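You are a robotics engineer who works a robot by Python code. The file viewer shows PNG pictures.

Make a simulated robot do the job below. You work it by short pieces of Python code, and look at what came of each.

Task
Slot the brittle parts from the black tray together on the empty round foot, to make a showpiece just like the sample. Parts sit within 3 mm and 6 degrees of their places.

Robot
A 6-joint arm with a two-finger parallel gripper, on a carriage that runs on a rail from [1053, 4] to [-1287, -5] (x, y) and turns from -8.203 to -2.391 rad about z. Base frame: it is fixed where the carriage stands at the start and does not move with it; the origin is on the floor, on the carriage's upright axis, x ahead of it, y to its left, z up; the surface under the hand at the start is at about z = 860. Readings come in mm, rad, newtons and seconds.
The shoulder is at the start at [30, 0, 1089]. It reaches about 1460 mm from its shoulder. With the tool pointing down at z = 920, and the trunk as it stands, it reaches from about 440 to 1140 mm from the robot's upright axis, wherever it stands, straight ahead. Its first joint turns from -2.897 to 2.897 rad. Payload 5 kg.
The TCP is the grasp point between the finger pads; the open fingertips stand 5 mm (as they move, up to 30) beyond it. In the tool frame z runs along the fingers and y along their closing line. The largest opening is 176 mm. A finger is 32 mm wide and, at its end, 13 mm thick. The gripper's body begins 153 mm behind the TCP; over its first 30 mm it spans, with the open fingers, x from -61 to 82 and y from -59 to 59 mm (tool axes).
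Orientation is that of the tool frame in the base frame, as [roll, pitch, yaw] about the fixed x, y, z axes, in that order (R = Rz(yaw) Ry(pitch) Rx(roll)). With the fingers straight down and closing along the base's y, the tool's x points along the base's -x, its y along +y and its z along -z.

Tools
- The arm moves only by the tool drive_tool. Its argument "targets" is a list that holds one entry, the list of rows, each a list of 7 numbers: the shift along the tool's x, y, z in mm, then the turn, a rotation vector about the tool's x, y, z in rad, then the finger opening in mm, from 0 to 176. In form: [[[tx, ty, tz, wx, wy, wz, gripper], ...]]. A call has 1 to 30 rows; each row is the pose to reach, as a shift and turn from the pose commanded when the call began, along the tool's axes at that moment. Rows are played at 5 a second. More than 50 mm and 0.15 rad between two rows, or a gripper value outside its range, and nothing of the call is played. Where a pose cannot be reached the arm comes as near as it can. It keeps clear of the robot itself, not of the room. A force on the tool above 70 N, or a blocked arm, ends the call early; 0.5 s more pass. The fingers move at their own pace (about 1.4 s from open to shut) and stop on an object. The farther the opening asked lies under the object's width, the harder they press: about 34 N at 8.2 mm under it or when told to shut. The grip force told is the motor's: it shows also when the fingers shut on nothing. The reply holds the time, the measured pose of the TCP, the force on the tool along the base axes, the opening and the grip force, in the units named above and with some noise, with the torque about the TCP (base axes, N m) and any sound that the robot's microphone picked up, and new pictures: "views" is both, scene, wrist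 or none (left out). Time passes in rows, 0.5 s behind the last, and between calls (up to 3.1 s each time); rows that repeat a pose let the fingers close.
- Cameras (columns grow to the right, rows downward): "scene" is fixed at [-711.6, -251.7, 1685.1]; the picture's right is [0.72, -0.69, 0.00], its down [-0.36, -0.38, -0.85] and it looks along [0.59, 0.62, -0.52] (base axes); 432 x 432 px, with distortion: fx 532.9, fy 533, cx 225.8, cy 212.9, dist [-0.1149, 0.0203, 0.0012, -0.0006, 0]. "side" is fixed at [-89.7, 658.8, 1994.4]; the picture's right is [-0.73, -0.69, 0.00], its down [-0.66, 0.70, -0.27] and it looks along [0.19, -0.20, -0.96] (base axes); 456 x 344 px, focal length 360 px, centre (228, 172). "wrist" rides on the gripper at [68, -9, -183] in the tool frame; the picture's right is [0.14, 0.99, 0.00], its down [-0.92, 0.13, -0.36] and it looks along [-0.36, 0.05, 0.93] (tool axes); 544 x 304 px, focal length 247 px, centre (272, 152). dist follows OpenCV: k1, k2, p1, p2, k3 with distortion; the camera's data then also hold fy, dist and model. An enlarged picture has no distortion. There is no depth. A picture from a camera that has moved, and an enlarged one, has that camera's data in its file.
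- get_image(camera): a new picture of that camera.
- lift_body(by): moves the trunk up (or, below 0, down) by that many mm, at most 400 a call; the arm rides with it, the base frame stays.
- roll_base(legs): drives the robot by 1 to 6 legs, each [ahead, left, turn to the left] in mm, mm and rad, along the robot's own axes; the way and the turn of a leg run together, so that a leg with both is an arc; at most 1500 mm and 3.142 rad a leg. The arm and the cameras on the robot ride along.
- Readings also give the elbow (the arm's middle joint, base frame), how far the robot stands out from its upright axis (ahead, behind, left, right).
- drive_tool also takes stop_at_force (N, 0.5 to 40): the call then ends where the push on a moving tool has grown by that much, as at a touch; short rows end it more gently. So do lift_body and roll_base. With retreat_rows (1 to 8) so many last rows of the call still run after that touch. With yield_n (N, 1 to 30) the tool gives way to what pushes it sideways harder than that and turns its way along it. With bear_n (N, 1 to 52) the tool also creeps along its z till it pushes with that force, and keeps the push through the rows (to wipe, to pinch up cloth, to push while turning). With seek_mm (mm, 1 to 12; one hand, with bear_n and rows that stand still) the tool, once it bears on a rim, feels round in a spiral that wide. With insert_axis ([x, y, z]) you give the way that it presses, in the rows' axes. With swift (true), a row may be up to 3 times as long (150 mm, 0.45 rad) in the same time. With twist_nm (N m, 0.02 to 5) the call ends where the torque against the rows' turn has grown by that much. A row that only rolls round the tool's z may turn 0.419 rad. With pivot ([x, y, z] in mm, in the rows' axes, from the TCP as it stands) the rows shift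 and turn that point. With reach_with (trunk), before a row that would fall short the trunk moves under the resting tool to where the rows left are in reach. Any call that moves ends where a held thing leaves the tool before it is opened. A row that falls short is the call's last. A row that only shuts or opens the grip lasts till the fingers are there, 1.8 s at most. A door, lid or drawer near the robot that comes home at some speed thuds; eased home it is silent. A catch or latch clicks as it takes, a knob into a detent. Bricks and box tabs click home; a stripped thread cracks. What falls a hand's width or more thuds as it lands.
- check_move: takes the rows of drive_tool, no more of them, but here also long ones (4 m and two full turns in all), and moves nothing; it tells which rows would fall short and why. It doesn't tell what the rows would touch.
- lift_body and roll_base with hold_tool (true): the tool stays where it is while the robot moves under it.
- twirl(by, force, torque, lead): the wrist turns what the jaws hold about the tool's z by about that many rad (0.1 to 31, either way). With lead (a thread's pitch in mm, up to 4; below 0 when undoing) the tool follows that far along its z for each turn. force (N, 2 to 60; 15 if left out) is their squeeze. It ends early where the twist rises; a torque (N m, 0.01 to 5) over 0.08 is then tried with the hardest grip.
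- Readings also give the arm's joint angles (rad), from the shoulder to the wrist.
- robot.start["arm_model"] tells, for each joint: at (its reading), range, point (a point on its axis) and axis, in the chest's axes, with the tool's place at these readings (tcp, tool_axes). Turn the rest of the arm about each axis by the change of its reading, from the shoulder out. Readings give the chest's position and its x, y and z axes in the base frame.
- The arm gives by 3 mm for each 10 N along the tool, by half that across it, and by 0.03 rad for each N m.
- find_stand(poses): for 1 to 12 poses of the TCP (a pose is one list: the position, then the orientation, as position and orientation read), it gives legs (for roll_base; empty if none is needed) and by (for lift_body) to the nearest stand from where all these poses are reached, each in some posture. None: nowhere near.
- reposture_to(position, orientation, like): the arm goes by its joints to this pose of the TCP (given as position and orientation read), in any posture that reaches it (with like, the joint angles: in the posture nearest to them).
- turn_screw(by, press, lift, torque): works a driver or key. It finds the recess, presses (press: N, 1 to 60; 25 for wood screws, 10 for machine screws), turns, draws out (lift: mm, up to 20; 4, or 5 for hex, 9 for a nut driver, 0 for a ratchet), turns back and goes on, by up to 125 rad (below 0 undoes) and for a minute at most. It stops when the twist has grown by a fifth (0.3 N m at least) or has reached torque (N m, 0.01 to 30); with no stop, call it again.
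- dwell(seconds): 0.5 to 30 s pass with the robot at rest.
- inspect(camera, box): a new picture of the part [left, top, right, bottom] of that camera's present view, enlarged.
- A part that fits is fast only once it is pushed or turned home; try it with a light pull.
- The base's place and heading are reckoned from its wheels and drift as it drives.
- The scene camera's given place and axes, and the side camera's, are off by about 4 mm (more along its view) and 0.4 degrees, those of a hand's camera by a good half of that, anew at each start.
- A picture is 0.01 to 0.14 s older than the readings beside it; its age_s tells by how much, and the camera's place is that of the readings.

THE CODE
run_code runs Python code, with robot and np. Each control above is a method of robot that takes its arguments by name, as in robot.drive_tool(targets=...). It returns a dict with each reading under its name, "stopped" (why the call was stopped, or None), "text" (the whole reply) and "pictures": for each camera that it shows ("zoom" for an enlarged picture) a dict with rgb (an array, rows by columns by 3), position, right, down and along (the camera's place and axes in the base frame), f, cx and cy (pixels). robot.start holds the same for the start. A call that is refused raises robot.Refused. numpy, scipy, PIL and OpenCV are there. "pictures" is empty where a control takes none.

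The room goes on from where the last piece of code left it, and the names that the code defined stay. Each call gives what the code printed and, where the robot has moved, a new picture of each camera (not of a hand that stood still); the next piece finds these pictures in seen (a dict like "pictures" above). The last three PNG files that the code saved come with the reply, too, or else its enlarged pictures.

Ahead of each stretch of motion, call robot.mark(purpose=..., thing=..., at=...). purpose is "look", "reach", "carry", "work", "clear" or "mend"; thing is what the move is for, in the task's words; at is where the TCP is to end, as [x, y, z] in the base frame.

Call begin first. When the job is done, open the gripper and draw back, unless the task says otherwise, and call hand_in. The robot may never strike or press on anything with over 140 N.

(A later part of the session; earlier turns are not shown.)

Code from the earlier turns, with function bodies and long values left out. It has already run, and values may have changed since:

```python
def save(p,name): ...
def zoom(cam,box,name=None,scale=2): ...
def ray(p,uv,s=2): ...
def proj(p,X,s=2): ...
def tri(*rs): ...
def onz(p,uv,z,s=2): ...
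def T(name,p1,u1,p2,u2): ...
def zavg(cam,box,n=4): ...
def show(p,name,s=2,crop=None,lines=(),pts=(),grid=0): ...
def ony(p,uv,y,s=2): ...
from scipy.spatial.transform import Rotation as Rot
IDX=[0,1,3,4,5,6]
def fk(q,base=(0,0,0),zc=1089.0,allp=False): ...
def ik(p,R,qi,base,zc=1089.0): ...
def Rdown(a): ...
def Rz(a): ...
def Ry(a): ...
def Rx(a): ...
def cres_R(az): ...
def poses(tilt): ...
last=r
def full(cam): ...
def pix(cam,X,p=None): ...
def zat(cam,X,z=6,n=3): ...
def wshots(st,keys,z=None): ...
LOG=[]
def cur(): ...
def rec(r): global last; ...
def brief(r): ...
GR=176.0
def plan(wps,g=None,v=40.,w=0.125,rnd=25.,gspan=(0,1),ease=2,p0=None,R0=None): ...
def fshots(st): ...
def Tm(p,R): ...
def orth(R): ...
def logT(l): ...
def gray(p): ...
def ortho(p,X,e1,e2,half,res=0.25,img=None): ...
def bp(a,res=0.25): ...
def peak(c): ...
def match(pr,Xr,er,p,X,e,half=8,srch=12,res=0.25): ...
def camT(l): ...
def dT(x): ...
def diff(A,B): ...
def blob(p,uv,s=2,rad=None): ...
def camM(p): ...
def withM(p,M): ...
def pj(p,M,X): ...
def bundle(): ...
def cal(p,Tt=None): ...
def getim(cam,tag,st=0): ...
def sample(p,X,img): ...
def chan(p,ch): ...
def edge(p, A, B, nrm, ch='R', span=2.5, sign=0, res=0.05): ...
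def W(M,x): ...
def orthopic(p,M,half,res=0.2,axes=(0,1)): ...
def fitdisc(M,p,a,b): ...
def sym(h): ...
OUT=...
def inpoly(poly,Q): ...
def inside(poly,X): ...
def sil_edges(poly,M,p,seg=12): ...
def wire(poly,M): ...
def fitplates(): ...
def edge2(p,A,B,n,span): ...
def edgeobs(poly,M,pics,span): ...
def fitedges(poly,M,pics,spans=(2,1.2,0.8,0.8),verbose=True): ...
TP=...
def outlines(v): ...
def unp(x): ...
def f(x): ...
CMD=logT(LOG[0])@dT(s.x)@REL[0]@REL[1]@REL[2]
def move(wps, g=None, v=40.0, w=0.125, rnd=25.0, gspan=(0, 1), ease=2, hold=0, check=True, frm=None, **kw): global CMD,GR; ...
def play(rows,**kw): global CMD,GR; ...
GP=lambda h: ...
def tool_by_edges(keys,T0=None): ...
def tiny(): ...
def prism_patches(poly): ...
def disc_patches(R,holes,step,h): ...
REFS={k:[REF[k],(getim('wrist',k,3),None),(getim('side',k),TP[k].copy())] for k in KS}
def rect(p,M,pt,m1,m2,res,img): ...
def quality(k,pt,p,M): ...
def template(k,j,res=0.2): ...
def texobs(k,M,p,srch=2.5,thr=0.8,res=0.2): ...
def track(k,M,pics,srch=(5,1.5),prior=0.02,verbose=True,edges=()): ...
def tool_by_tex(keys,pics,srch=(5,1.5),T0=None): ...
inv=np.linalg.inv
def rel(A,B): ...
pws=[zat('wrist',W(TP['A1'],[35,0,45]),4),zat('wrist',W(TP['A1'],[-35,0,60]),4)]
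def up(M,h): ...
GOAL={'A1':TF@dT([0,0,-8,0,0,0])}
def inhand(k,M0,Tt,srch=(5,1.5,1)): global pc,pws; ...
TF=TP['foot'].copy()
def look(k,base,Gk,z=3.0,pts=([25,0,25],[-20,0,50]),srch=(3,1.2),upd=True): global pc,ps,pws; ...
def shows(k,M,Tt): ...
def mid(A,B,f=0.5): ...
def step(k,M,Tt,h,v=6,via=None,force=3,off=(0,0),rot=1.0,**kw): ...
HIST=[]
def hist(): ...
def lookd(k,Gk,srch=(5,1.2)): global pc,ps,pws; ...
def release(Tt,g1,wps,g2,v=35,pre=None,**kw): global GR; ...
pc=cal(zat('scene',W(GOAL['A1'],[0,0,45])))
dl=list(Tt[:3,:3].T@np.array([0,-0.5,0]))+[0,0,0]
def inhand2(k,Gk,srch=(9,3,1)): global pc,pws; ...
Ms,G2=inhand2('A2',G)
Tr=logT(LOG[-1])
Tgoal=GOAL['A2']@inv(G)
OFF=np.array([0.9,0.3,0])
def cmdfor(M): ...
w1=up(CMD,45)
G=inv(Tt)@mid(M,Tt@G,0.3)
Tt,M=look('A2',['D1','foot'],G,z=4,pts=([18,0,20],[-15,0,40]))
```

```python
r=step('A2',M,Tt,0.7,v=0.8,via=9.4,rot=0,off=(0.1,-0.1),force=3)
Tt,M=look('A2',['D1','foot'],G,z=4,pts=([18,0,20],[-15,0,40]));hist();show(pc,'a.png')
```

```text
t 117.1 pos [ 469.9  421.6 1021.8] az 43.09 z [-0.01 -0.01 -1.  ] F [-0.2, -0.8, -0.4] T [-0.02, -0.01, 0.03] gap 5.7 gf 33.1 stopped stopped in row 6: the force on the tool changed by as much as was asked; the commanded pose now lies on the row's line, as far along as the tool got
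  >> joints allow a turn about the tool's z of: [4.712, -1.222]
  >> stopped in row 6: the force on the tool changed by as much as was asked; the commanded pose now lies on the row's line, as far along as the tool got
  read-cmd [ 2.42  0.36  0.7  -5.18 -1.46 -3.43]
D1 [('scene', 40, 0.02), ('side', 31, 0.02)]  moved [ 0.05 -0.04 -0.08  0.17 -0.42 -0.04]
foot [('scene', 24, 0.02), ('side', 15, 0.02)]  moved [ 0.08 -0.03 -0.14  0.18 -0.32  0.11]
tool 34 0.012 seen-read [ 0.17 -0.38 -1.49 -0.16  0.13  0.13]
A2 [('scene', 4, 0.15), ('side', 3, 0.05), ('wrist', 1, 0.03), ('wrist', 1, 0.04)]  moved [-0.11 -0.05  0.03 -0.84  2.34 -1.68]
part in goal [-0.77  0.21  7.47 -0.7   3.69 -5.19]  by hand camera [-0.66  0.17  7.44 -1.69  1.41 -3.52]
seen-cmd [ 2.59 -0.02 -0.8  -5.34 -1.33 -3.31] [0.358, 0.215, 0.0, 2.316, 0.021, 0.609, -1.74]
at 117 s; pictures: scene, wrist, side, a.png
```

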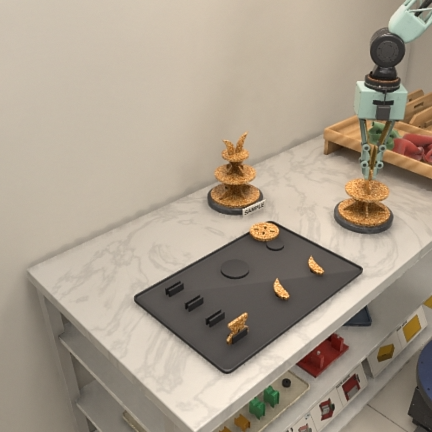

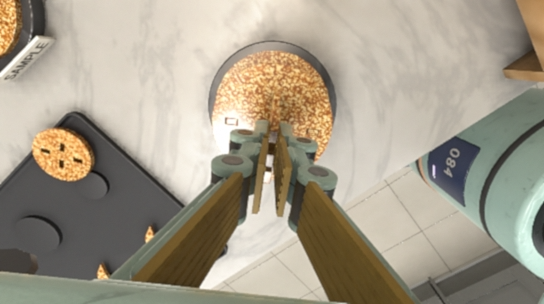

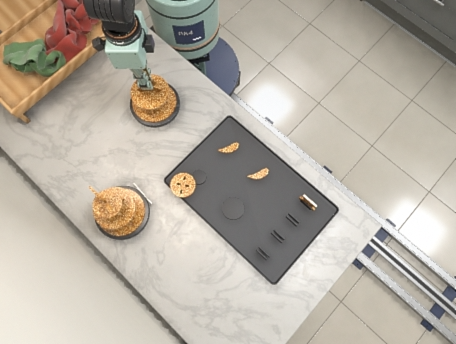

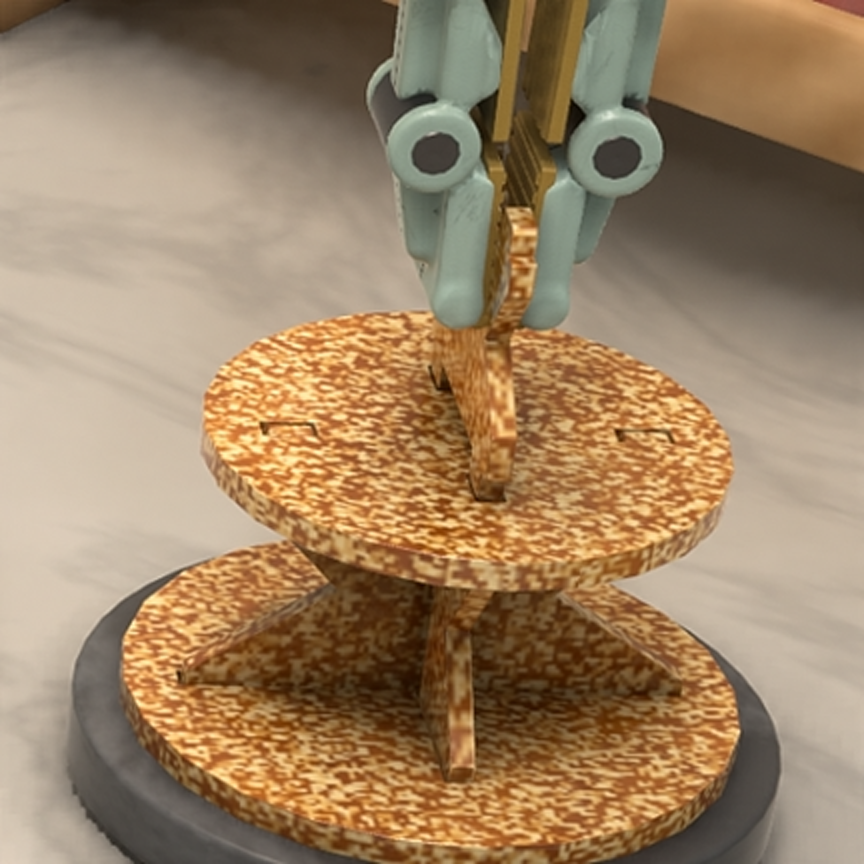

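```python
def nudge(k,M,Tt,h,gain=0.7,v=0.7,lift=0.0,wait=2,force=3,aim=(0,0)):
    e=rel(M,GOAL[k]);Rr=Tt[:3,:3].T@GOAL[k][:3,:3];d=-(e[:2]-aim)*gain
    rows=[list(Rr@[d[0],d[1],lift])+[0,0,0,GR]]*wait
    n=int(np.ceil((e[2]+lift-h)/v))
    rows+=[list(Rr@[d[0],d[1],lift-(e[2]+lift-h)*(i+1)/n])+[0,0,0,GR] for i in range(n)]
    return play(rows,stop_at_force=force)
r=nudge('A2',M,Tt,0.7,aim=(0.1,0),lift=0.2)
Tt,M=look('A2',['D1','foot'],G,z=4,pts=([18,0,20],[-15,0,40]));hist();show(pc,'a.png')
```

```text
t 118.7 pos [ 469.8  421.6 1021.8] az 43.09 z [-0.01 -0.01 -1.  ] F [-0.2, -0.3, 0.6] T [0.03, 0.0, -0.05] gap 5.7 gf 32.3 stopped stopped in row 5: the force on the tool changed by as much as was asked; the commanded pose now lies on the row's line, as far along as the tool got
  >> joints allow a turn about the tool's z of: [4.712, -1.222]
  >> stopped in row 5: the force on the tool changed by as much as was asked; the commanded pose now lies on the row's line, as far along as the tool got
  read-cmd [ 2.42  0.36  0.7  -5.18 -1.46 -3.43]
D1 [('scene', 40, 0.02), ('side', 31, 0.02)]  moved [-0.01 -0.01 -0.    0.1  -0.1  -0.03]
foot [('scene', 24, 0.02), ('side', 15, 0.02)]  moved [ 0.    0.   -0.    0.01 -0.    0.01]
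tool 35 0.009 seen-read [ 0.24 -0.4  -1.48 -0.08  0.32  0.15]
A2 [('scene', 4, 0.14), ('side', 3, 0.04), ('wrist', 1, 0.02), ('wrist', 1, 0.03)]  moved [-0.09 -0.02  0.03 -0.26  2.12 -1.51]
part in goal [-0.78  0.24  7.48 -0.24  3.23 -5.  ]  by hand camera [-0.7   0.19  7.45 -1.5   1.5  -3.5 ]
seen-cmd [ 2.66 -0.03 -0.79 -5.27 -1.13 -3.28] [0.358, 0.215, 0.0, 2.318, 0.021, 0.607, -1.74]
at 119 s; pictures: scene, wrist, side, a.png
```

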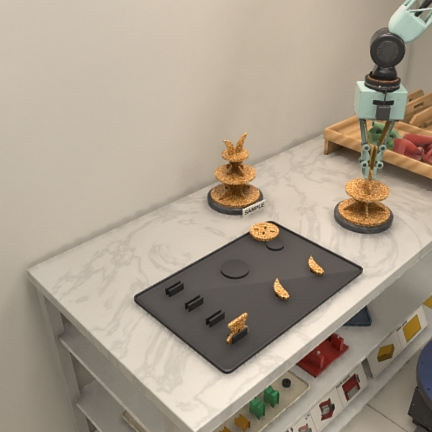

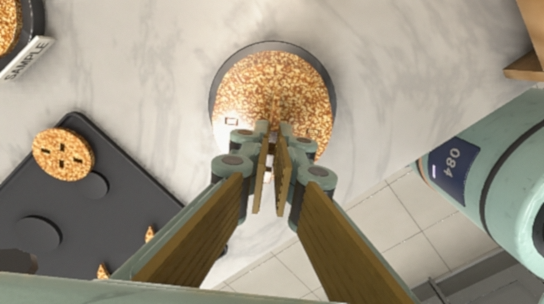

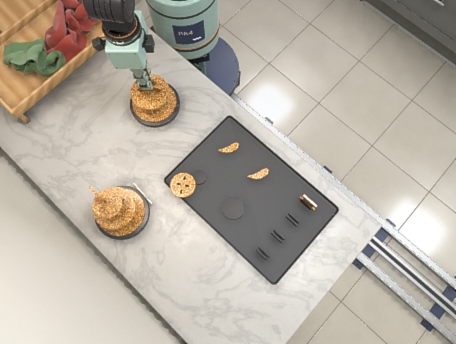

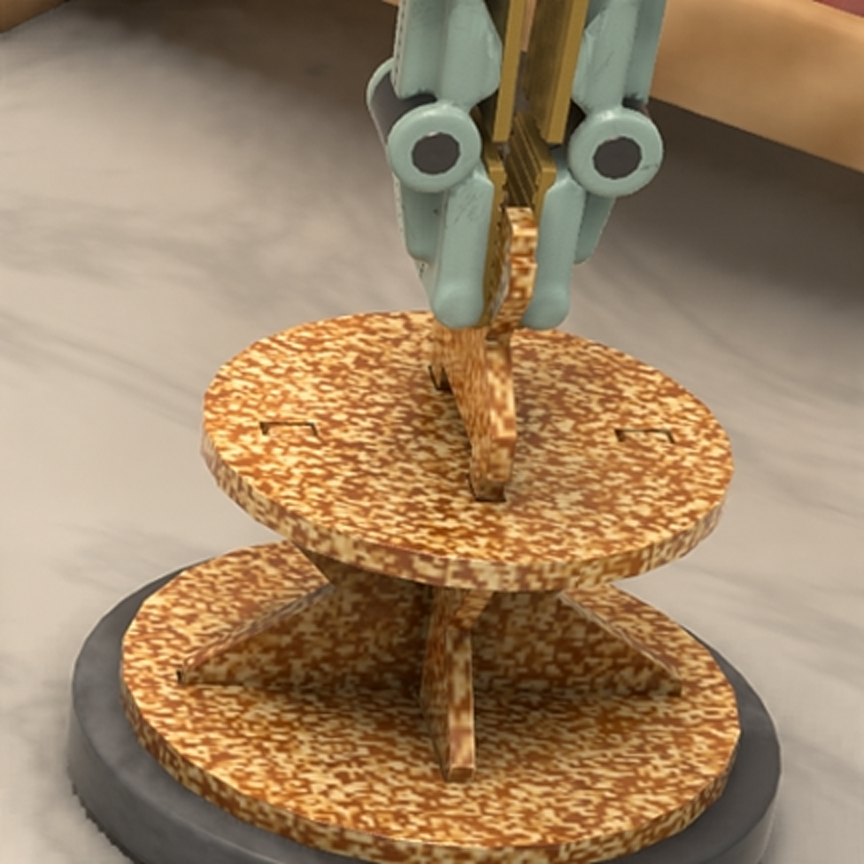

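```python
Q=np.array([l['r']['joint angles'] for l in LOG])
for i in IDX:
    qs=np.arange(0.0013,0.006,0.0000005);sc=[abs(np.exp(2j*np.pi*np.unique(Q[:,i])/q).mean()) for q in qs];b=np.argsort(sc)[::-1][:1];print(i,len(np.unique(Q[:,i])),qs[b]*1000,np.array(sc)[b])
BASE=(774.5,2.0,np.arctan2(0.5751,-0.8181))
np.set_printoptions(precision=2,suppress=True,linewidth=200)
HT={t:d for t,d in HIST}
for l in LOG:
    t=l['r']['clock']
    if 'cmd' in l:
        q=np.array(l['r']['joint angles']);C=l['cmd'];qc=ik(C[:3,3],C[:3,:3],q,BASE)[0];s='%6.1f read-cmd %s'%(t,((q-qc)*1000)[IDX])
        if t in HT:
            d=HT[t];qs=ik(C[:3,3]+d[:3],Rot.from_rotvec(d[3:]/1000).as_matrix()@C[:3,:3],q,BASE)[0];s+='  seen-read %s'%((qs-q)*1000)[IDX]
        print(s,(q[IDX]*1000).astype(int))
```

```text
0 25 [1.87] [0.66]
1 31 [2.34] [0.62]
3 35 [2.34] [0.63]
4 17 [1.76] [0.61]
5 33 [2.34] [0.59]
6 26 [2.34] [0.67]
  45.8 read-cmd [-2.9  -0.7  -0.91  1.1   6.1   1.86] [ -79 1002  951    2 1196 -543]
  46.9 read-cmd [-2.9  -0.7  -0.91  1.1   4.1   1.86] [ -79 1002  951    2 1194 -543]
  51.9 read-cmd [ 1.4  -0.53 -0.11  4.15  0.36 -5.83] [ 363  304 2365   30  476 -187]
  52.9 read-cmd [ 2.11 -0.45 -1.62  4.2   2.27 -9.2 ] [ 347  304 2361   -9  476 -134]
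  55.0 read-cmd [-1.64 -2.06  0.85 -7.96  1.5   4.  ] [ 349  284 2421   -2  368 -140]
  57.3 read-cmd [-0.16 -2.33 -0.09 -6.39  2.73  2.76] [ 351  188 2363   -2  522 -140]
  61.4 read-cmd [ 0.02 -1.6   0.92  1.93  1.01 -3.66] [-138  906 1068    2 1168 -485]
  62.8 read-cmd [ 0.73 -2.87  4.86  3.14  0.5  -5.25] [-148  972 1022    2 1148 -473]
  63.6 read-cmd [-1.54 -1.73  2.31  3.14  0.9  -4.97] [-150  976 1014    2 1152 -473]
  65.5 read-cmd [-1.45 -1.24 -0.67  3.11  2.4  -5.01] [-150  958  986    2 1197 -473]
  70.4 read-cmd [ 1.14 -6.59  4.27  1.84  0.88 -5.03] [  302   188  2311     3   642 -1672]
  71.7 read-cmd [ 3.25 -2.64  2.53  3.79  0.67 -7.07]  seen-read [ 0.65  2.02 -0.73  1.66 -0.92 -1.38] [  304   215  2321     5   607 -1674]
  73.7 read-cmd [ 2.04 -2.4   1.4   3.64 -1.44 -7.68]  seen-read [ 2.06  2.71 -0.42  3.11  0.12 -2.4 ] [  302   262  2353     5   525 -1674]
  75.9 read-cmd [ 2.15 -2.9   0.73  5.45  2.73 -7.57]  seen-read [ 0.23  3.26  0.11 -3.01 -3.79  2.75] [  302   305  2379     7   459 -1674]
  78.4 read-cmd [ 2.57 -3.5   1.79  5.37  1.27 -9.89]  seen-read [ 2.01  3.02 -1.09  2.67 -1.94 -1.97] [  302   321  2388     7   433 -1676]
  80.3 read-cmd [  5.01  -5.58   0.4    3.76   1.73 -10.8 ] [  304   218  2328     5   593 -1676]
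  83.9 read-cmd [ 0.44 -1.42  0.45  3.48  2.33 -0.92] [   56   902  1222   -12  1107 -1721]
  85.8 read-cmd [-1.2  -1.84  3.84  1.82 -2.42  2.53] [   54   918  1248   -17  1063 -1716]
  87.0 read-cmd [-3.1  -2.79  1.9  -2.2  -0.53  4.46] [   52   918  1244   -21  1066 -1714]
  88.5 read-cmd [-3.17 -3.63  3.37 -2.53 -2.16  3.24] [   52   897  1232   -21  1098 -1716]
  93.1 read-cmd [  2.48  -1.98  -1.13   1.04   8.71 -10.28]  seen-read [ 1.03  2.42 -0.19 -0.58 -1.77  0.58] [  250   283  2316  -255   620 -1016]
  94.6 read-cmd [-0.21 -1.72 -2.1   1.49  4.71 -1.12]  seen-read [ 1.21  3.36 -0.32 -1.01  0.2  -0.21] [ 244  298 2323 -262  590 -990]
  95.9 read-cmd [-0.04 -3.71  0.45  1.04  2.09 -5.26]  seen-read [ 1.63  3.66 -1.63 -0.14 -0.19 -1.68] [ 246  300 2330 -267  581 -995]
  98.3 read-cmd [-0.14 -4.74  1.77 -1.22  1.05 -4.53]  seen-read [ 2.02  3.73 -0.89  0.95 -0.08 -1.17] [ 246  312 2339 -278  560 -984]
 100.4 read-cmd [ 1.86 -4.14  3.13  0.83 -1.41 -6.07] [  248   246  2300  -237   661 -1033]
 104.5 read-cmd [-1.2  -0.54 -0.04 -2.06  4.91 -0.44]  seen-read [ 0.91  2.5  -4.03  1.9   1.59 -0.77] [-204  857 1189   -2 1100 -417]
 106.0 read-cmd [ 0.03 -1.42  2.65  2.77 -1.5  -6.16]  seen-read [ 2.15 -0.55 -0.01  4.68 -0.37 -4.94] [-202  887 1227    3 1022 -422]
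 107.1 read-cmd [ 0.51 -3.11  3.94  2.77 -1.1  -6.64] [-202  885 1229    3 1022 -422]
 108.9 read-cmd [ 0.71 -4.25  5.95  2.77 -3.98 -5.85] [-202  862 1210    3 1063 -421]
 113.9 read-cmd [ 1.65 -2.23  0.2   1.36  4.12 -1.38]  seen-read [ 2.45  3.36 -0.85  3.57  1.21 -3.48] [  358   190  2302    19   646 -1740]
 115.5 read-cmd [ 3.45 -1.36 -2.02  2.5   8.46 -2.11]  seen-read [ 0.85  2.28  0.27  1.03 -1.9  -1.73] [  360   211  2314    21   616 -1742]
 117.1 read-cmd [ 5.34 -0.86  0.02  2.45  4.96 -3.92]  seen-read [ 0.31  2.24  0.39  0.86 -1.54 -1.1 ] [  358   215  2316    21   609 -1740]
 118.7 read-cmd [ 5.51 -0.93  2.13  2.45  2.92 -4.09]  seen-read [ 0.32  2.17 -1.52  1.08  0.28 -1.31] [  358   215  2318    21   607 -1740]
at 119 s; pictures: none, as the robot has not moved
```

```python
def shift(k,Tt,d,n=2,**kw):
    Rr=Tt[:3,:3].T@GOAL[k][:3,:3];return play([list(Rr@np.array(d,float))+[0,0,0,GR]]*n,**kw)
def jac(k,M,Tt,pt=(0,0,0)):
    q=np.array(last['joint angles']);Gk=inv(Tt)@M@dT(np.r_[pt,0,0,0]);T0=Tm(*fk(q,BASE));J=[]
    for i in IDX:
        q2=q.copy();q2[i]+=0.00234;D=inv(T0)@Tm(*fk(q2,BASE));J.append(rel(Tt@D@Gk,GOAL[k])-rel(Tt@Gk,GOAL[k]))
    return np.array(J)
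def jrows(counts):
    q=np.array(last['joint angles']);T0=Tm(*fk(q,BASE));rows=[]
    for c in counts:
        q2=q.copy();q2[IDX]+=np.array(c)*0.00234;x=rel(Tm(*fk(q2,BASE)),T0);x[3:]/=1000;rows.append(list(x)+[GR])
    return rows
print(jac('A2',M,Tt,(0,0,-7.5)))
r=shift('A2',Tt,[0.7,-0.08,0.4],n=1,stop_at_force=3)
Tt,M=look('A2',['D1','foot'],G,z=4,pts=([18,0,20],[-15,0,40]));hist();tiny()
```

```text
[[ 1.13 -0.17 -0.    0.   -0.   -2.34]
 [-0.05 -0.3  -1.14 -2.31  0.36 -0.  ]
 [-0.28 -1.75 -0.71 -2.31  0.36 -0.  ]
 [-0.52  0.09  0.01  0.21  1.32 -1.92]
 [-0.16 -0.91  0.   -2.31  0.4   0.02]
 [-0.   -0.    0.   -0.02  0.01 -2.34]]
t 119.1 pos [ 470.1  422.4 1020.7] az 43.09 z [-0.01 -0.01 -1.  ] F [-0.5, -0.1, -0.4] T [-0.06, 0.0, 0.0] gap 5.7 gf 32.1 stopped None
  >> joints allow a turn about the tool's z of: [4.712, -1.222]
  read-cmd [ 2.16  0.74 -0.81 -5.18 -1.46 -3.43]
D1 [('scene', 40, 0.02), ('side', 32, 0.02)]  moved [ 0.02  0.01 -0.   -0.04  0.13  0.03]
foot [('scene', 24, 0.03), ('side', 15, 0.03)]  moved [ 0.01  0.   -0.01  0.06  0.11  0.06]
tool 34 0.011 seen-read [ 0.55 -0.68 -0.41 -0.02  0.36  0.32]
A2 [('scene', 3, 0.07), ('side', 3, 0.1), ('wrist', 1, 0.07), ('wrist', 1, 0.12)]  moved [-0.    0.18  0.15  2.21  1.33  0.  ]
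part in goal [ 0.23  0.29  7.58  1.09  0.94 -3.32]  by hand camera [ 0.11  0.16  7.43 -1.43  1.49 -3.33]
seen-cmd [ 2.71  0.06 -1.21 -5.2  -1.09 -3.12] [0.36, 0.215, 0.0, 2.316, 0.023, 0.609, -1.744]
at 119 s; pictures: scene, wrist, side, t.png
```

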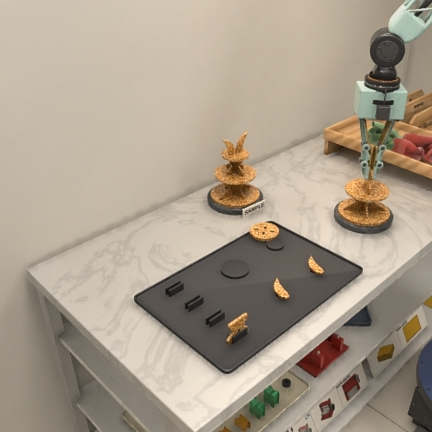

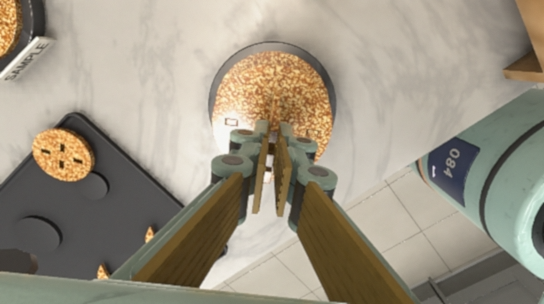

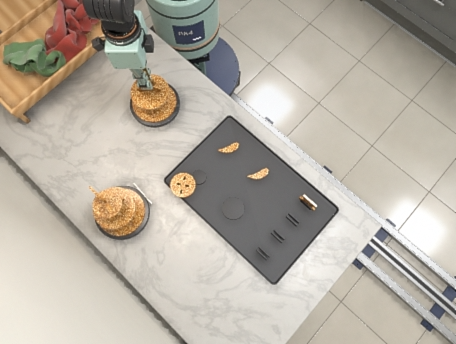

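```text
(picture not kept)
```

```python
def enter(k,M,Tt,h,nc=2,v=0.8,force=4,aim=(0,0),gain=0.5):
    e=rel(M,GOAL[k]);rows=jrows([[0,c,0,0,0,0] for c in np.arange(0.5,nc+0.1,0.5)])
    d=-(e[:2]-aim)*gain;end=np.r_[Tt[:3,:3].T@GOAL[k][:3,:3]@[d[0],d[1],h-e[2]],0,0,0,GR];a=np.array(rows[-1])
    n=int(np.ceil(np.linalg.norm(end[:3]-a[:3])/v));rows+=[list(a+(end-a)*(i+1)/n) for i in range(n)]
    for q in rows: q[6]=GR
    return play(rows,stop_at_force=force)
M=mid(M,Tt@G)
r=enter('A2',M,Tt,0.5)
Tt,M=look('A2',['D1','foot'],G,z=4,pts=([18,0,20],[-15,0,40]));hist();show(pc,'a.png')
```

```text
t 120.2 pos [ 471.3  422.2 1021. ] az 43.09 z [-0.01 -0.01 -1.  ] F [0.0, -0.1, 0.8] T [-0.01, 0.01, -0.01] gap 5.7 gf 32.2 stopped stopped in row 3: the force on the tool changed by as much as was asked; the commanded pose now lies on the row's line, as far along as the tool got
  >> joints allow a turn about the tool's z of: [4.712, -1.222]
  >> stopped in row 3: the force on the tool changed by as much as was asked; the commanded pose now lies on the row's line, as far along as the tool got
  read-cmd [ 2.16  0.74 -0.81 -5.18 -1.46 -3.43]
D1 [('scene', 40, 0.02), ('side', 32, 0.02)]  moved [-0.01  0.01  0.    0.08 -0.11 -0.1 ]
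foot [('scene', 25, 0.03), ('side', 15, 0.02)]  moved [-0.01 -0.    0.   -0.07 -0.1  -0.05]
tool 33 0.011 seen-read [ 0.01  0.25 -0.67  0.02  0.33  0.25]
A2 [('scene', 3, 0.1), ('side', 3, 0.07), ('wrist', 1, 0.07), ('wrist', 1, 0.03)]  moved [-0.03  0.1   0.09  2.17  1.52  0.22]
part in goal [ 1.13  0.33  7.55  1.19  1.05 -3.18]  by hand camera [ 1.09  0.24  7.47 -1.43  1.43 -3.4 ]
seen-cmd [ 2.17  0.99 -1.47 -5.17 -1.13 -3.18] [0.36, 0.215, 0.0, 2.316, 0.021, 0.609, -1.744]
at 120 s; pictures: scene, wrist, side, a.png
```

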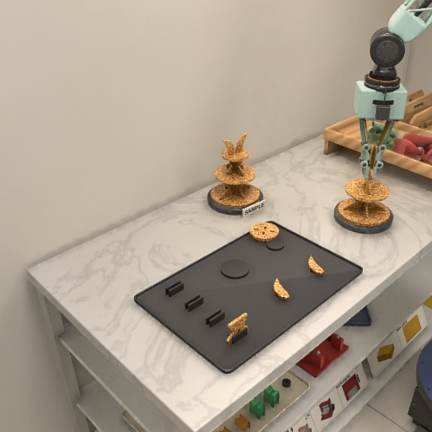

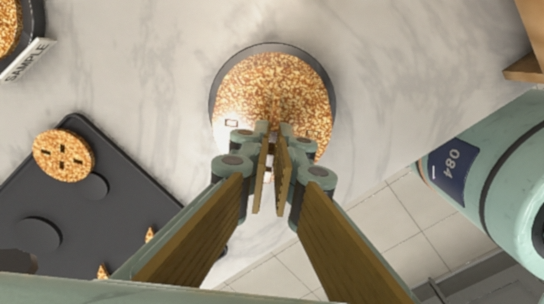

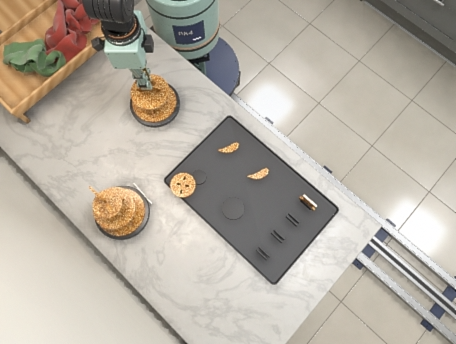

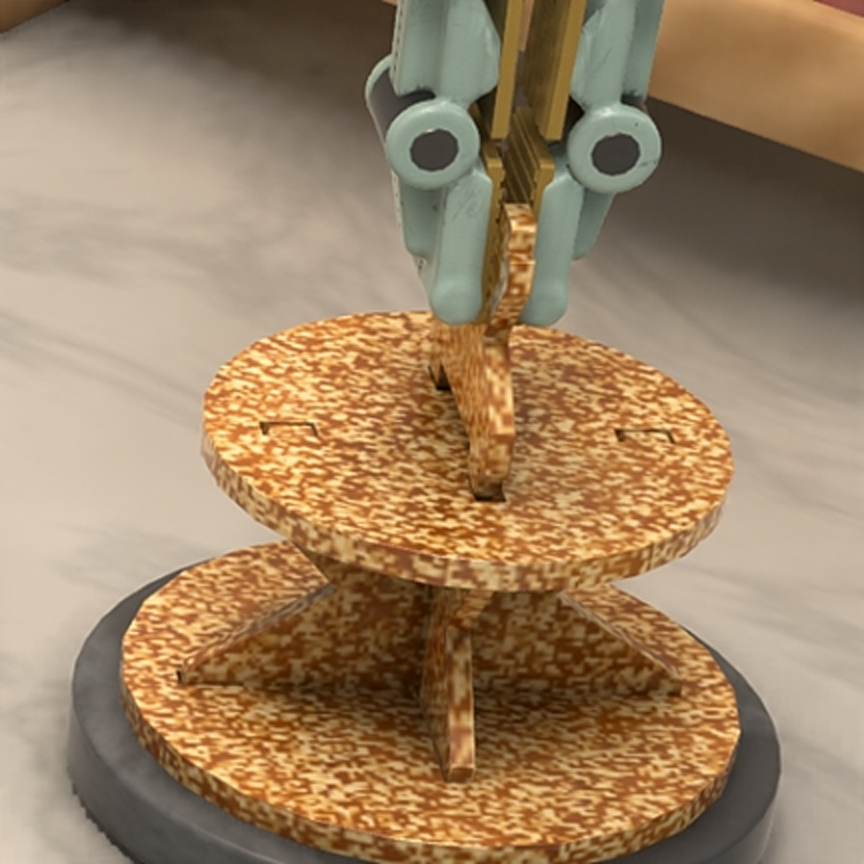

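```python
show(cal(zat('scene',W(M,[-10,0,-5]),18,n=6)),'a.png');show(cal(zat('side',W(M,[0,0,-5]),16,n=6)),'b.png');show(cal(zat('wrist',W(M,[27,0,-5]),12,n=6),Tt),'c.png')
```

```text
at 120 s; pictures: a.png, b.png, c.png
```

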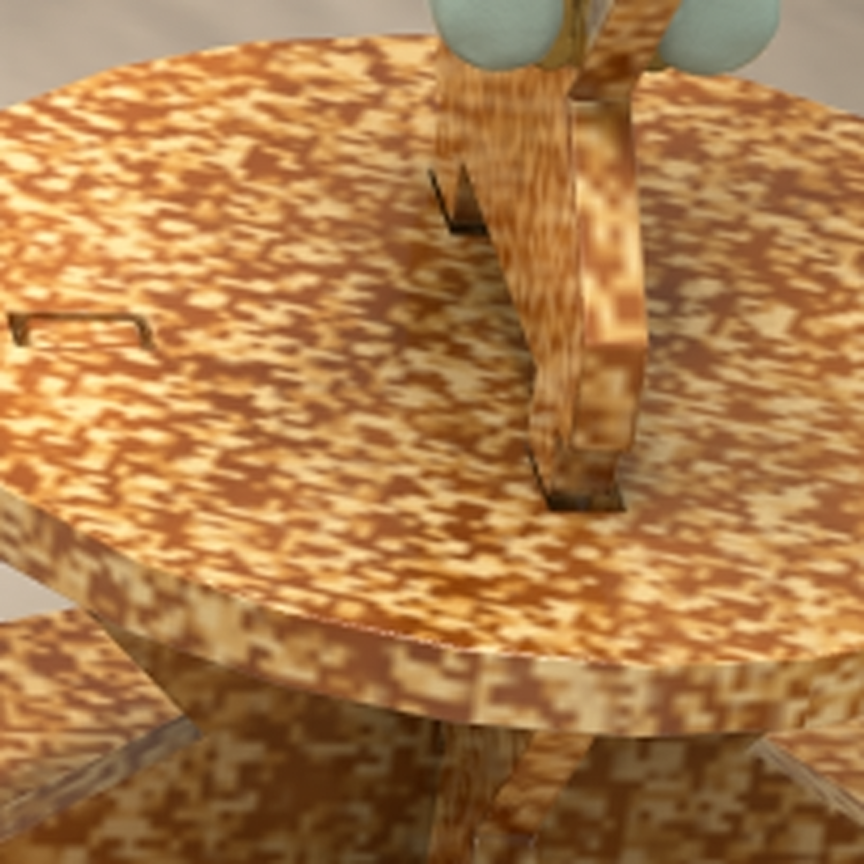

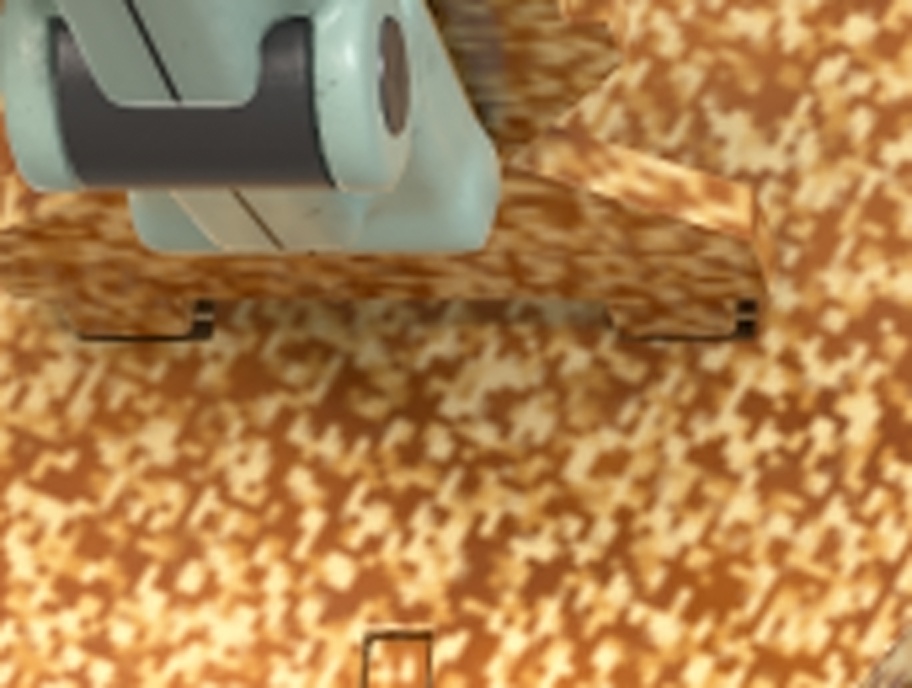

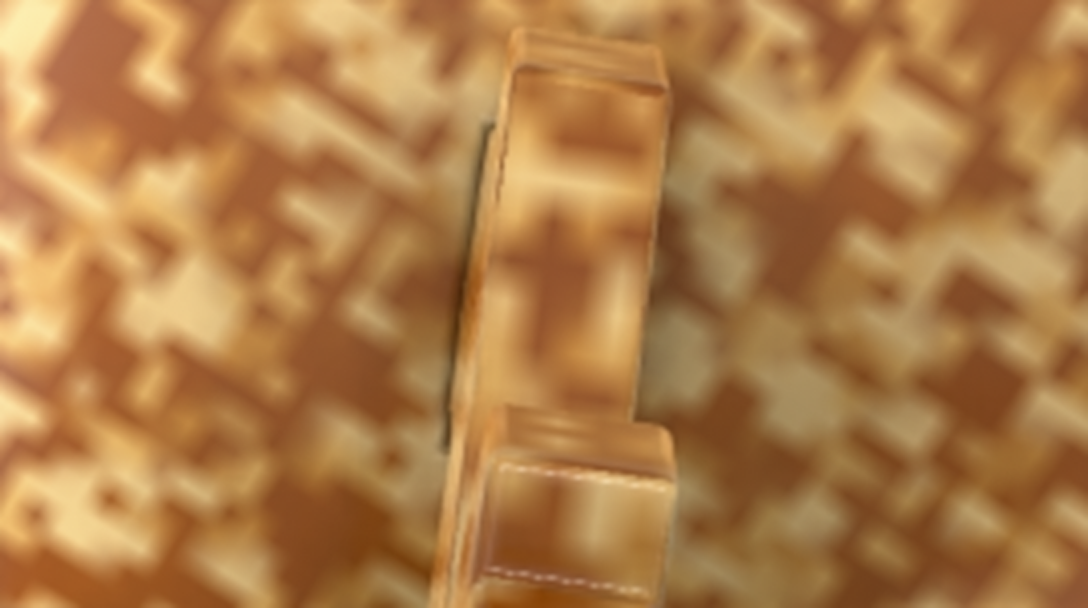

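```python
r=shift('A2',Tt,[-0.75,0,0.3],n=3,stop_at_force=4)
Tt,M=look('A2',['D1','foot'],G,z=4,pts=([18,0,20],[-15,0,40]));hist();show(cal(zat('side',W(M,[0,0,-5]),16)),'b.png')
```

```text
t 121.1 pos [ 471.2  421.2 1021.7] az 43.09 z [-0.01 -0.01 -1.  ] F [0.6, -0.8, 0.1] T [0.0, 0.02, 0.04] gap 5.7 gf 32.6 stopped None
  >> mean force: [0.15, 0.12, 0.0]
  >> joints allow a turn about the tool's z of: [4.712, -1.222]
  read-cmd [ 2.6   0.26 -0.4  -5.18 -1.46 -3.43]
D1 [('scene', 40, 0.01), ('side', 31, 0.02)]  moved [ 0.    0.   -0.   -0.1   0.14 -0.05]
foot [('scene', 25, 0.02), ('side', 15, 0.02)]  moved [ 0.   -0.    0.   -0.   -0.04 -0.  ]
tool 34 0.011 seen-read [-0.49  0.39 -0.46 -0.09  0.24  0.19]
A2 [('scene', 3, 0.06), ('side', 3, 0.05), ('wrist', 1, 0.04), ('wrist', 1, 0.06)]  moved [-0.03  0.17  0.06  2.58  1.61 -1.01]
part in goal [ 0.15  0.16  8.44  1.42  0.84 -4.46]  by hand camera [ 0.06  0.02  8.37 -1.57  1.44 -3.45]
seen-cmd [ 2.11  0.65 -0.87 -5.27 -1.21 -3.24] [0.358, 0.213, 0.0, 2.316, 0.021, 0.611, -1.742]
at 121 s; pictures: scene, wrist, side, b.png
```

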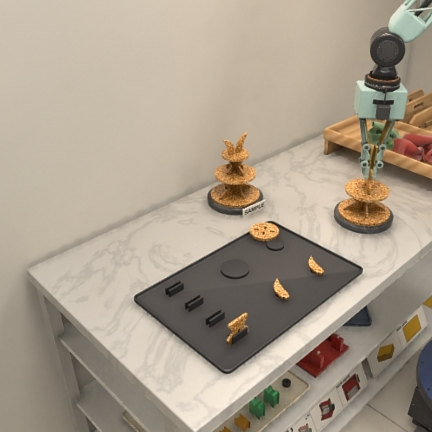

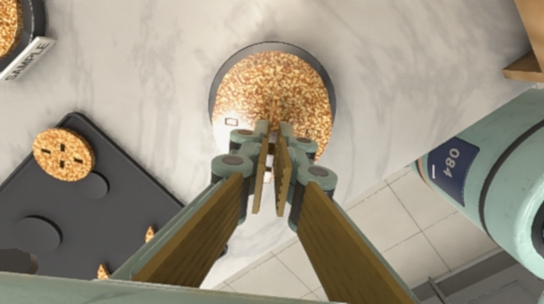

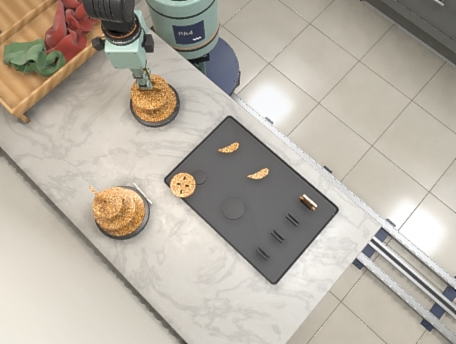

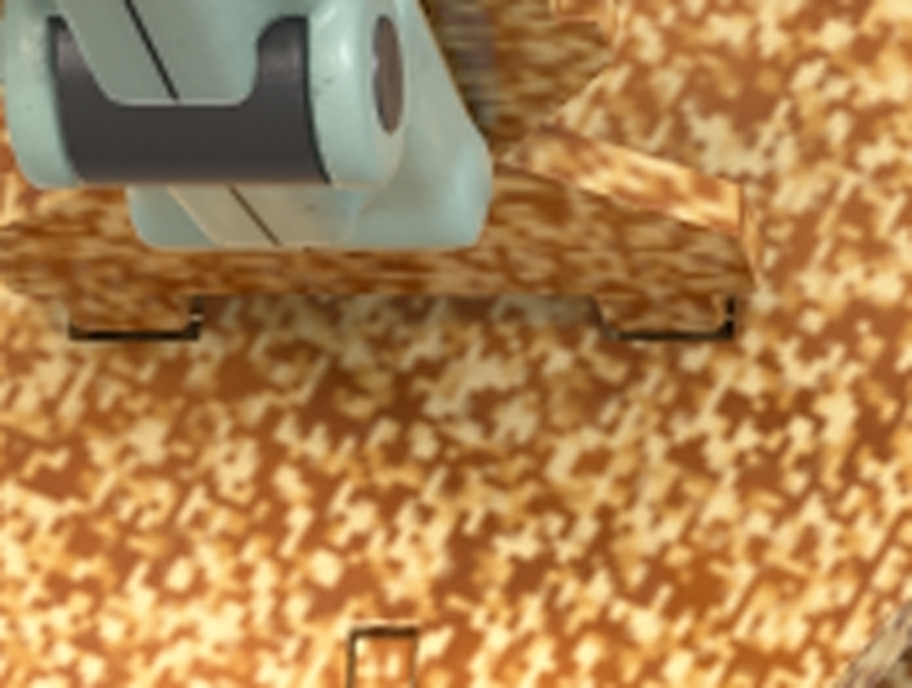

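```python
M=mid(M,Tt@G)
r=enter('A2',M,Tt,0.7,force=5)
Tt,M=look('A2',['D1','foot'],G,z=4,pts=([18,0,20],[-15,0,40]));hist();show(pc,'a.png')
```

```text
t 123.6 pos [ 468.8  421.4 1014.3] az 43.09 z [-0.01 -0.   -1.  ] F [-0.4, 0.2, -1.1] T [0.03, -0.04, -0.02] gap 5.7 gf 32.3 stopped None
  >> joints allow a turn about the tool's z of: [4.712, -1.222]
  read-cmd [ 0.22  0.49 -0.1  -3.81 -2.91 -3.44]
D1 [('scene', 38, 0.03), ('side', 31, 0.04)]  moved [-0.18 -0.11 -0.   -0.21  0.25 -5.06]
foot [('scene', 25, 0.03), ('side', 15, 0.04)]  moved [ 0.03  0.01 -0.    0.12  0.14  0.05]
tool 32 0.011 seen-read [ 1.65  0.32 -1.35 -0.15  0.47  0.02]
A2 [('scene', 4, 0.13), ('side', 4, 0.17), ('wrist', 1, 0.06), ('wrist', 1, 0.11)]  moved [-0.01  0.17  0.21  2.23  2.37  0.13]
part in goal [ 0.17  0.42  0.3   1.78 -0.15 -3.5 ]  by hand camera [ 0.06  0.29  0.09 -1.46 -0.34 -3.63]
seen-cmd [ 1.87  0.81 -1.44 -3.97 -2.44 -3.42] [0.358, 0.225, 0.0, 2.323, 0.021, 0.592, -1.74]
at 124 s; pictures: scene, wrist, side, a.png
```

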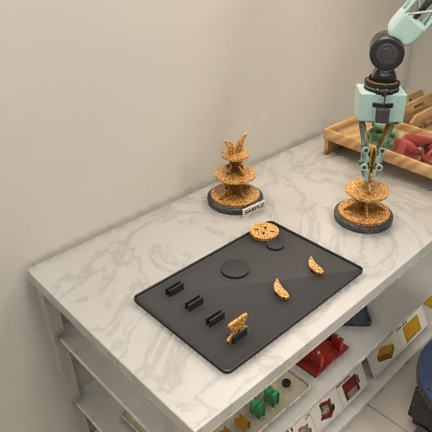

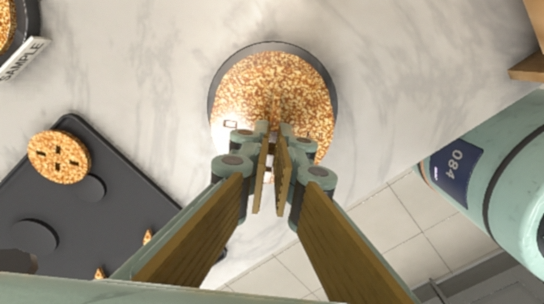

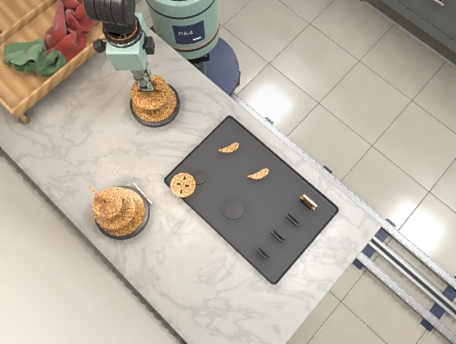

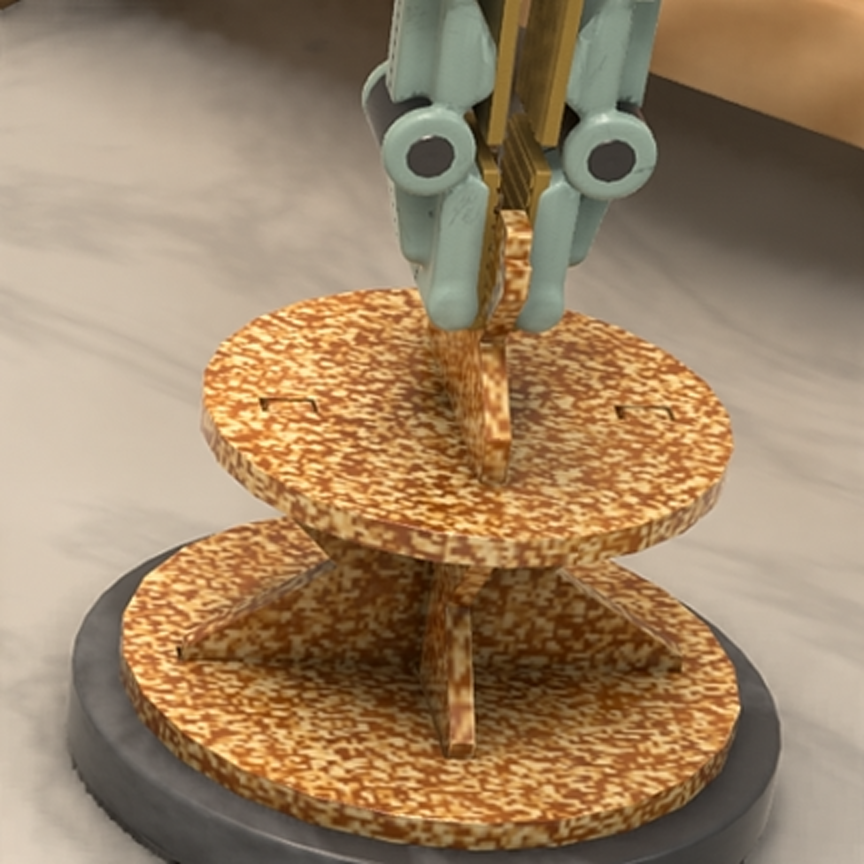

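```python
TP['A2']=M.copy()
robot.mark(purpose='clear',thing='small brittle plate with tabs',at=list(up(Tt,55)[:3,3]))
r=release(Tt,30,[up(Tt,55)],30,v=25)
# the commanded pose was lost at the guarded stops: take it anew from the settled offset
CMD[:3,3]+=np.array([1.87,0.81,-1.44])-np.array([1.1,0.2,0.0])
Tg=TP['B2']@dT([-23.5,0,0,0,0,0])@GP(53)
robot.mark(purpose='reach',thing='small brittle plate with the bottom slot',at=list(Tg[:3,3]))
w1=Tm([330,405,1068],mid(CMD,Tg,0.2)[:3,:3])
r=move([w1,up(Tg,85),up(Tg,42)],v=45,rnd=40,ease=3)
pc=cal(zat('scene',W(GOAL['A2'],[0,0,0])));ps=cal(zat('side',W(GOAL['A2'],[0,0,10])))
for k in ('D1','A2'): TP[k]=track(k,TP[k],[pc,ps],srch=(3,1),edges=[pc] if k=='A2' else ())
print(rel(TP['D1'],TF),rel(TP['A2'],TF@dT([0,0,70,0,0,np.pi/2])))
Tt=tool_by_edges(('B2',));print('target-seen',diff(Tg,Tt));hist();show(pc,'a.png',lines=wire(OUT['A2'],TP['A2']));show(ps,'b.png',lines=wire(OUT['A2'],TP['A2']))
```

```text
t 125.6 pos [ 470.3  421.4 1068.8] az 43.09 z [-0.01 -0.   -1.  ] F [-0.3, 0.1, 0.2] T [0.0, 0.05, -0.02] gap 30.1 gf 0.0 stopped None
  >> joints allow a turn about the tool's z of: [4.712, -1.222]
  read-cmd [ 1.58  0.71 -0.6  -2.36 -1.55 -3.46]
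t 129.8 pos [-151.4  329.9  959.1] az 0.52 z [ 0. -0. -1.] F [-0.8, 0.1, -0.6] T [-0.03, -0.03, 0.0] gap 30.1 gf 0.0 stopped None
  >> joints allow a turn about the tool's z of: [3.316, -2.618]
  read-cmd [ 1.83 -1.48 -0.94 -1.57 -3.01  2.38]
D1 [('scene', 38, 0.01), ('side', 35, 0.02)]  moved [-0.05 -0.02  0.02  0.2  -0.28 -0.12]
A2 [('scene', 8, 0.09), ('side', 10, 0.1)] ('edges', 11, np.float64(0.13)) moved [ 0.02 -0.15 -0.2  -1.19 -2.45 -0.42]
[-0.01  0.12 70.01  0.    0.11 -0.95] [ 0.35  0.28  0.11 -0.76 -1.06  0.47]
5 0.02 seen-read [-1.15  0.3   0.13 -0.24  0.01 -0.59]
target-seen [ -0.69   1.18 -41.2    1.81   3.    -1.8 ]
seen-cmd [ 0.69 -1.18 -0.8  -1.81 -3.    1.8 ] [-0.281, 0.859, 0.0, 1.215, 0.0, 1.072, -0.34]
at 130 s; pictures: scene, wrist, side, a.png, b.png
```

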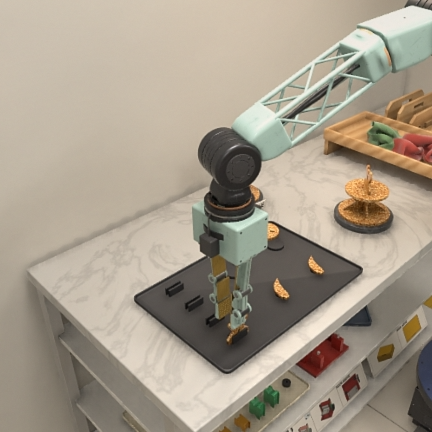

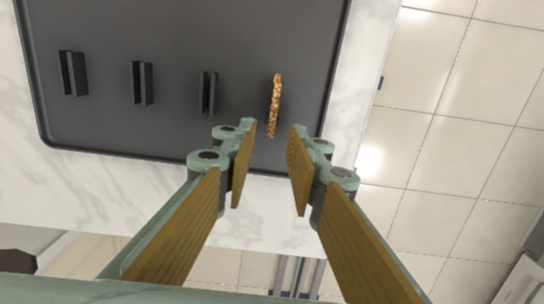

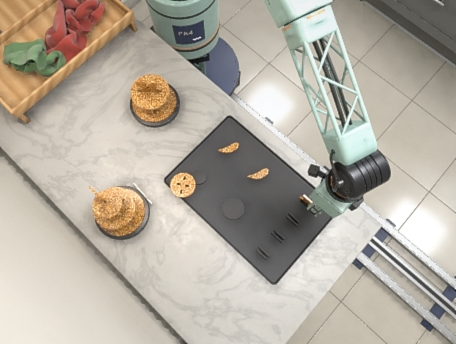

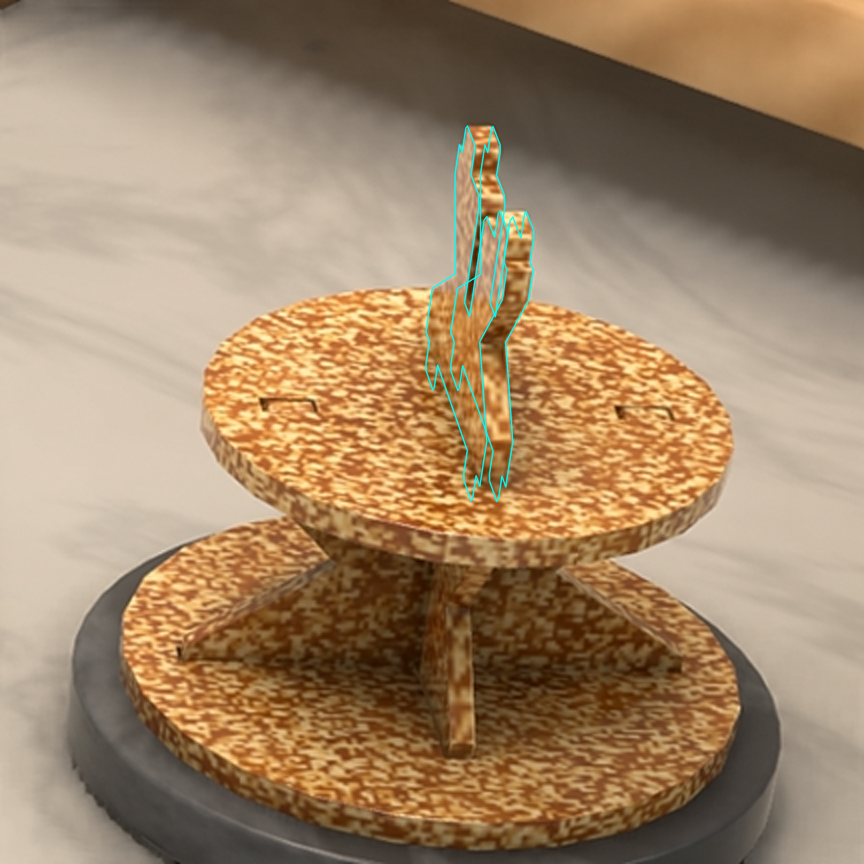

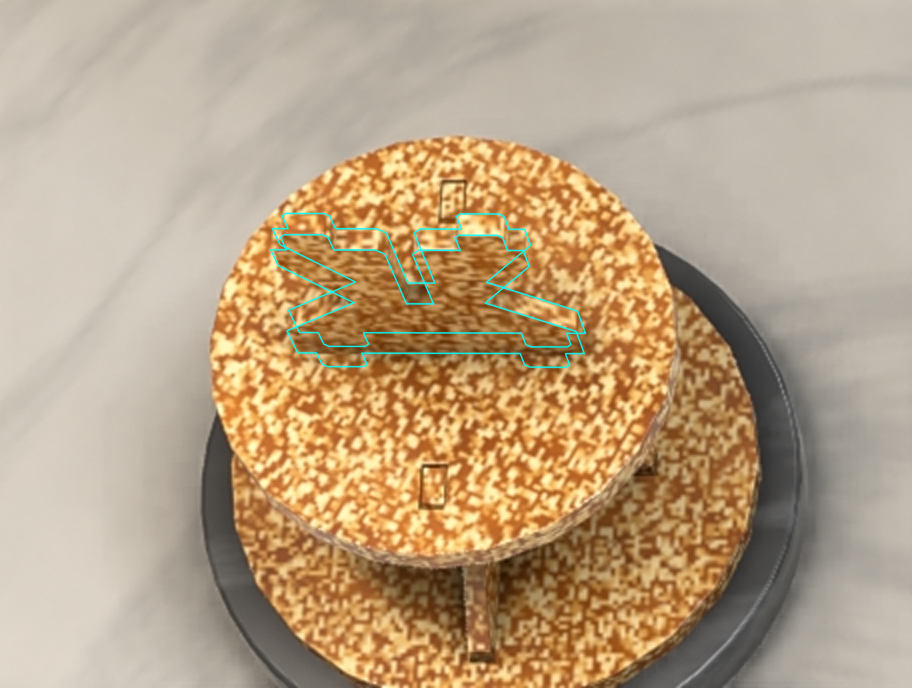

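```python
REFS['A2']+=[(pc,TP['A2'].copy()),(ps,TP['A2'].copy())]
Tg2=Tg.copy();Tg2[1,3]-=0.1
r=move([Tg2],v=18,frm=Tt,hold=1)
Tr=logT(LOG[-1]);pw=zat('wrist',W(TP['B2'],[0,0,40]),3.6)
Mw=track('B2',TP['B2'],[cal(pw,Tr)],edges=[cal(pw,Tr)],srch=(3,1.2,1),prior=0.05);Tt=TP['B2']@inv(Mw)@Tr
print('pad in part',W(inv(TP['B2'])@Tt,[6,0,10]));show(cal(pw,Tt),'a.png',lines=wire(OUT['B2'],TP['B2']))
```

```text
t 131.1 pos [-152.8  331.2  918.5] az 0.57 z [-0. -0. -1.] F [0.2, -0.3, -0.3] T [0.02, -0.03, -0.01] gap 30.1 gf 0.1 stopped None
  >> joints allow a turn about the tool's z of: [3.316, -2.618]
  read-cmd [ 1.24 -1.34 -0.35 -5.4  -2.03  5.19]
B2 [('wrist', 4, 0.04)] ('edges', 8, np.float64(0.08)) moved [-0.23 -0.33  0.58  7.06 -3.34  3.34]
pad in part [-16.7    0.48  42.93]
at 131 s; pictures: scene, wrist, side, a.png
```

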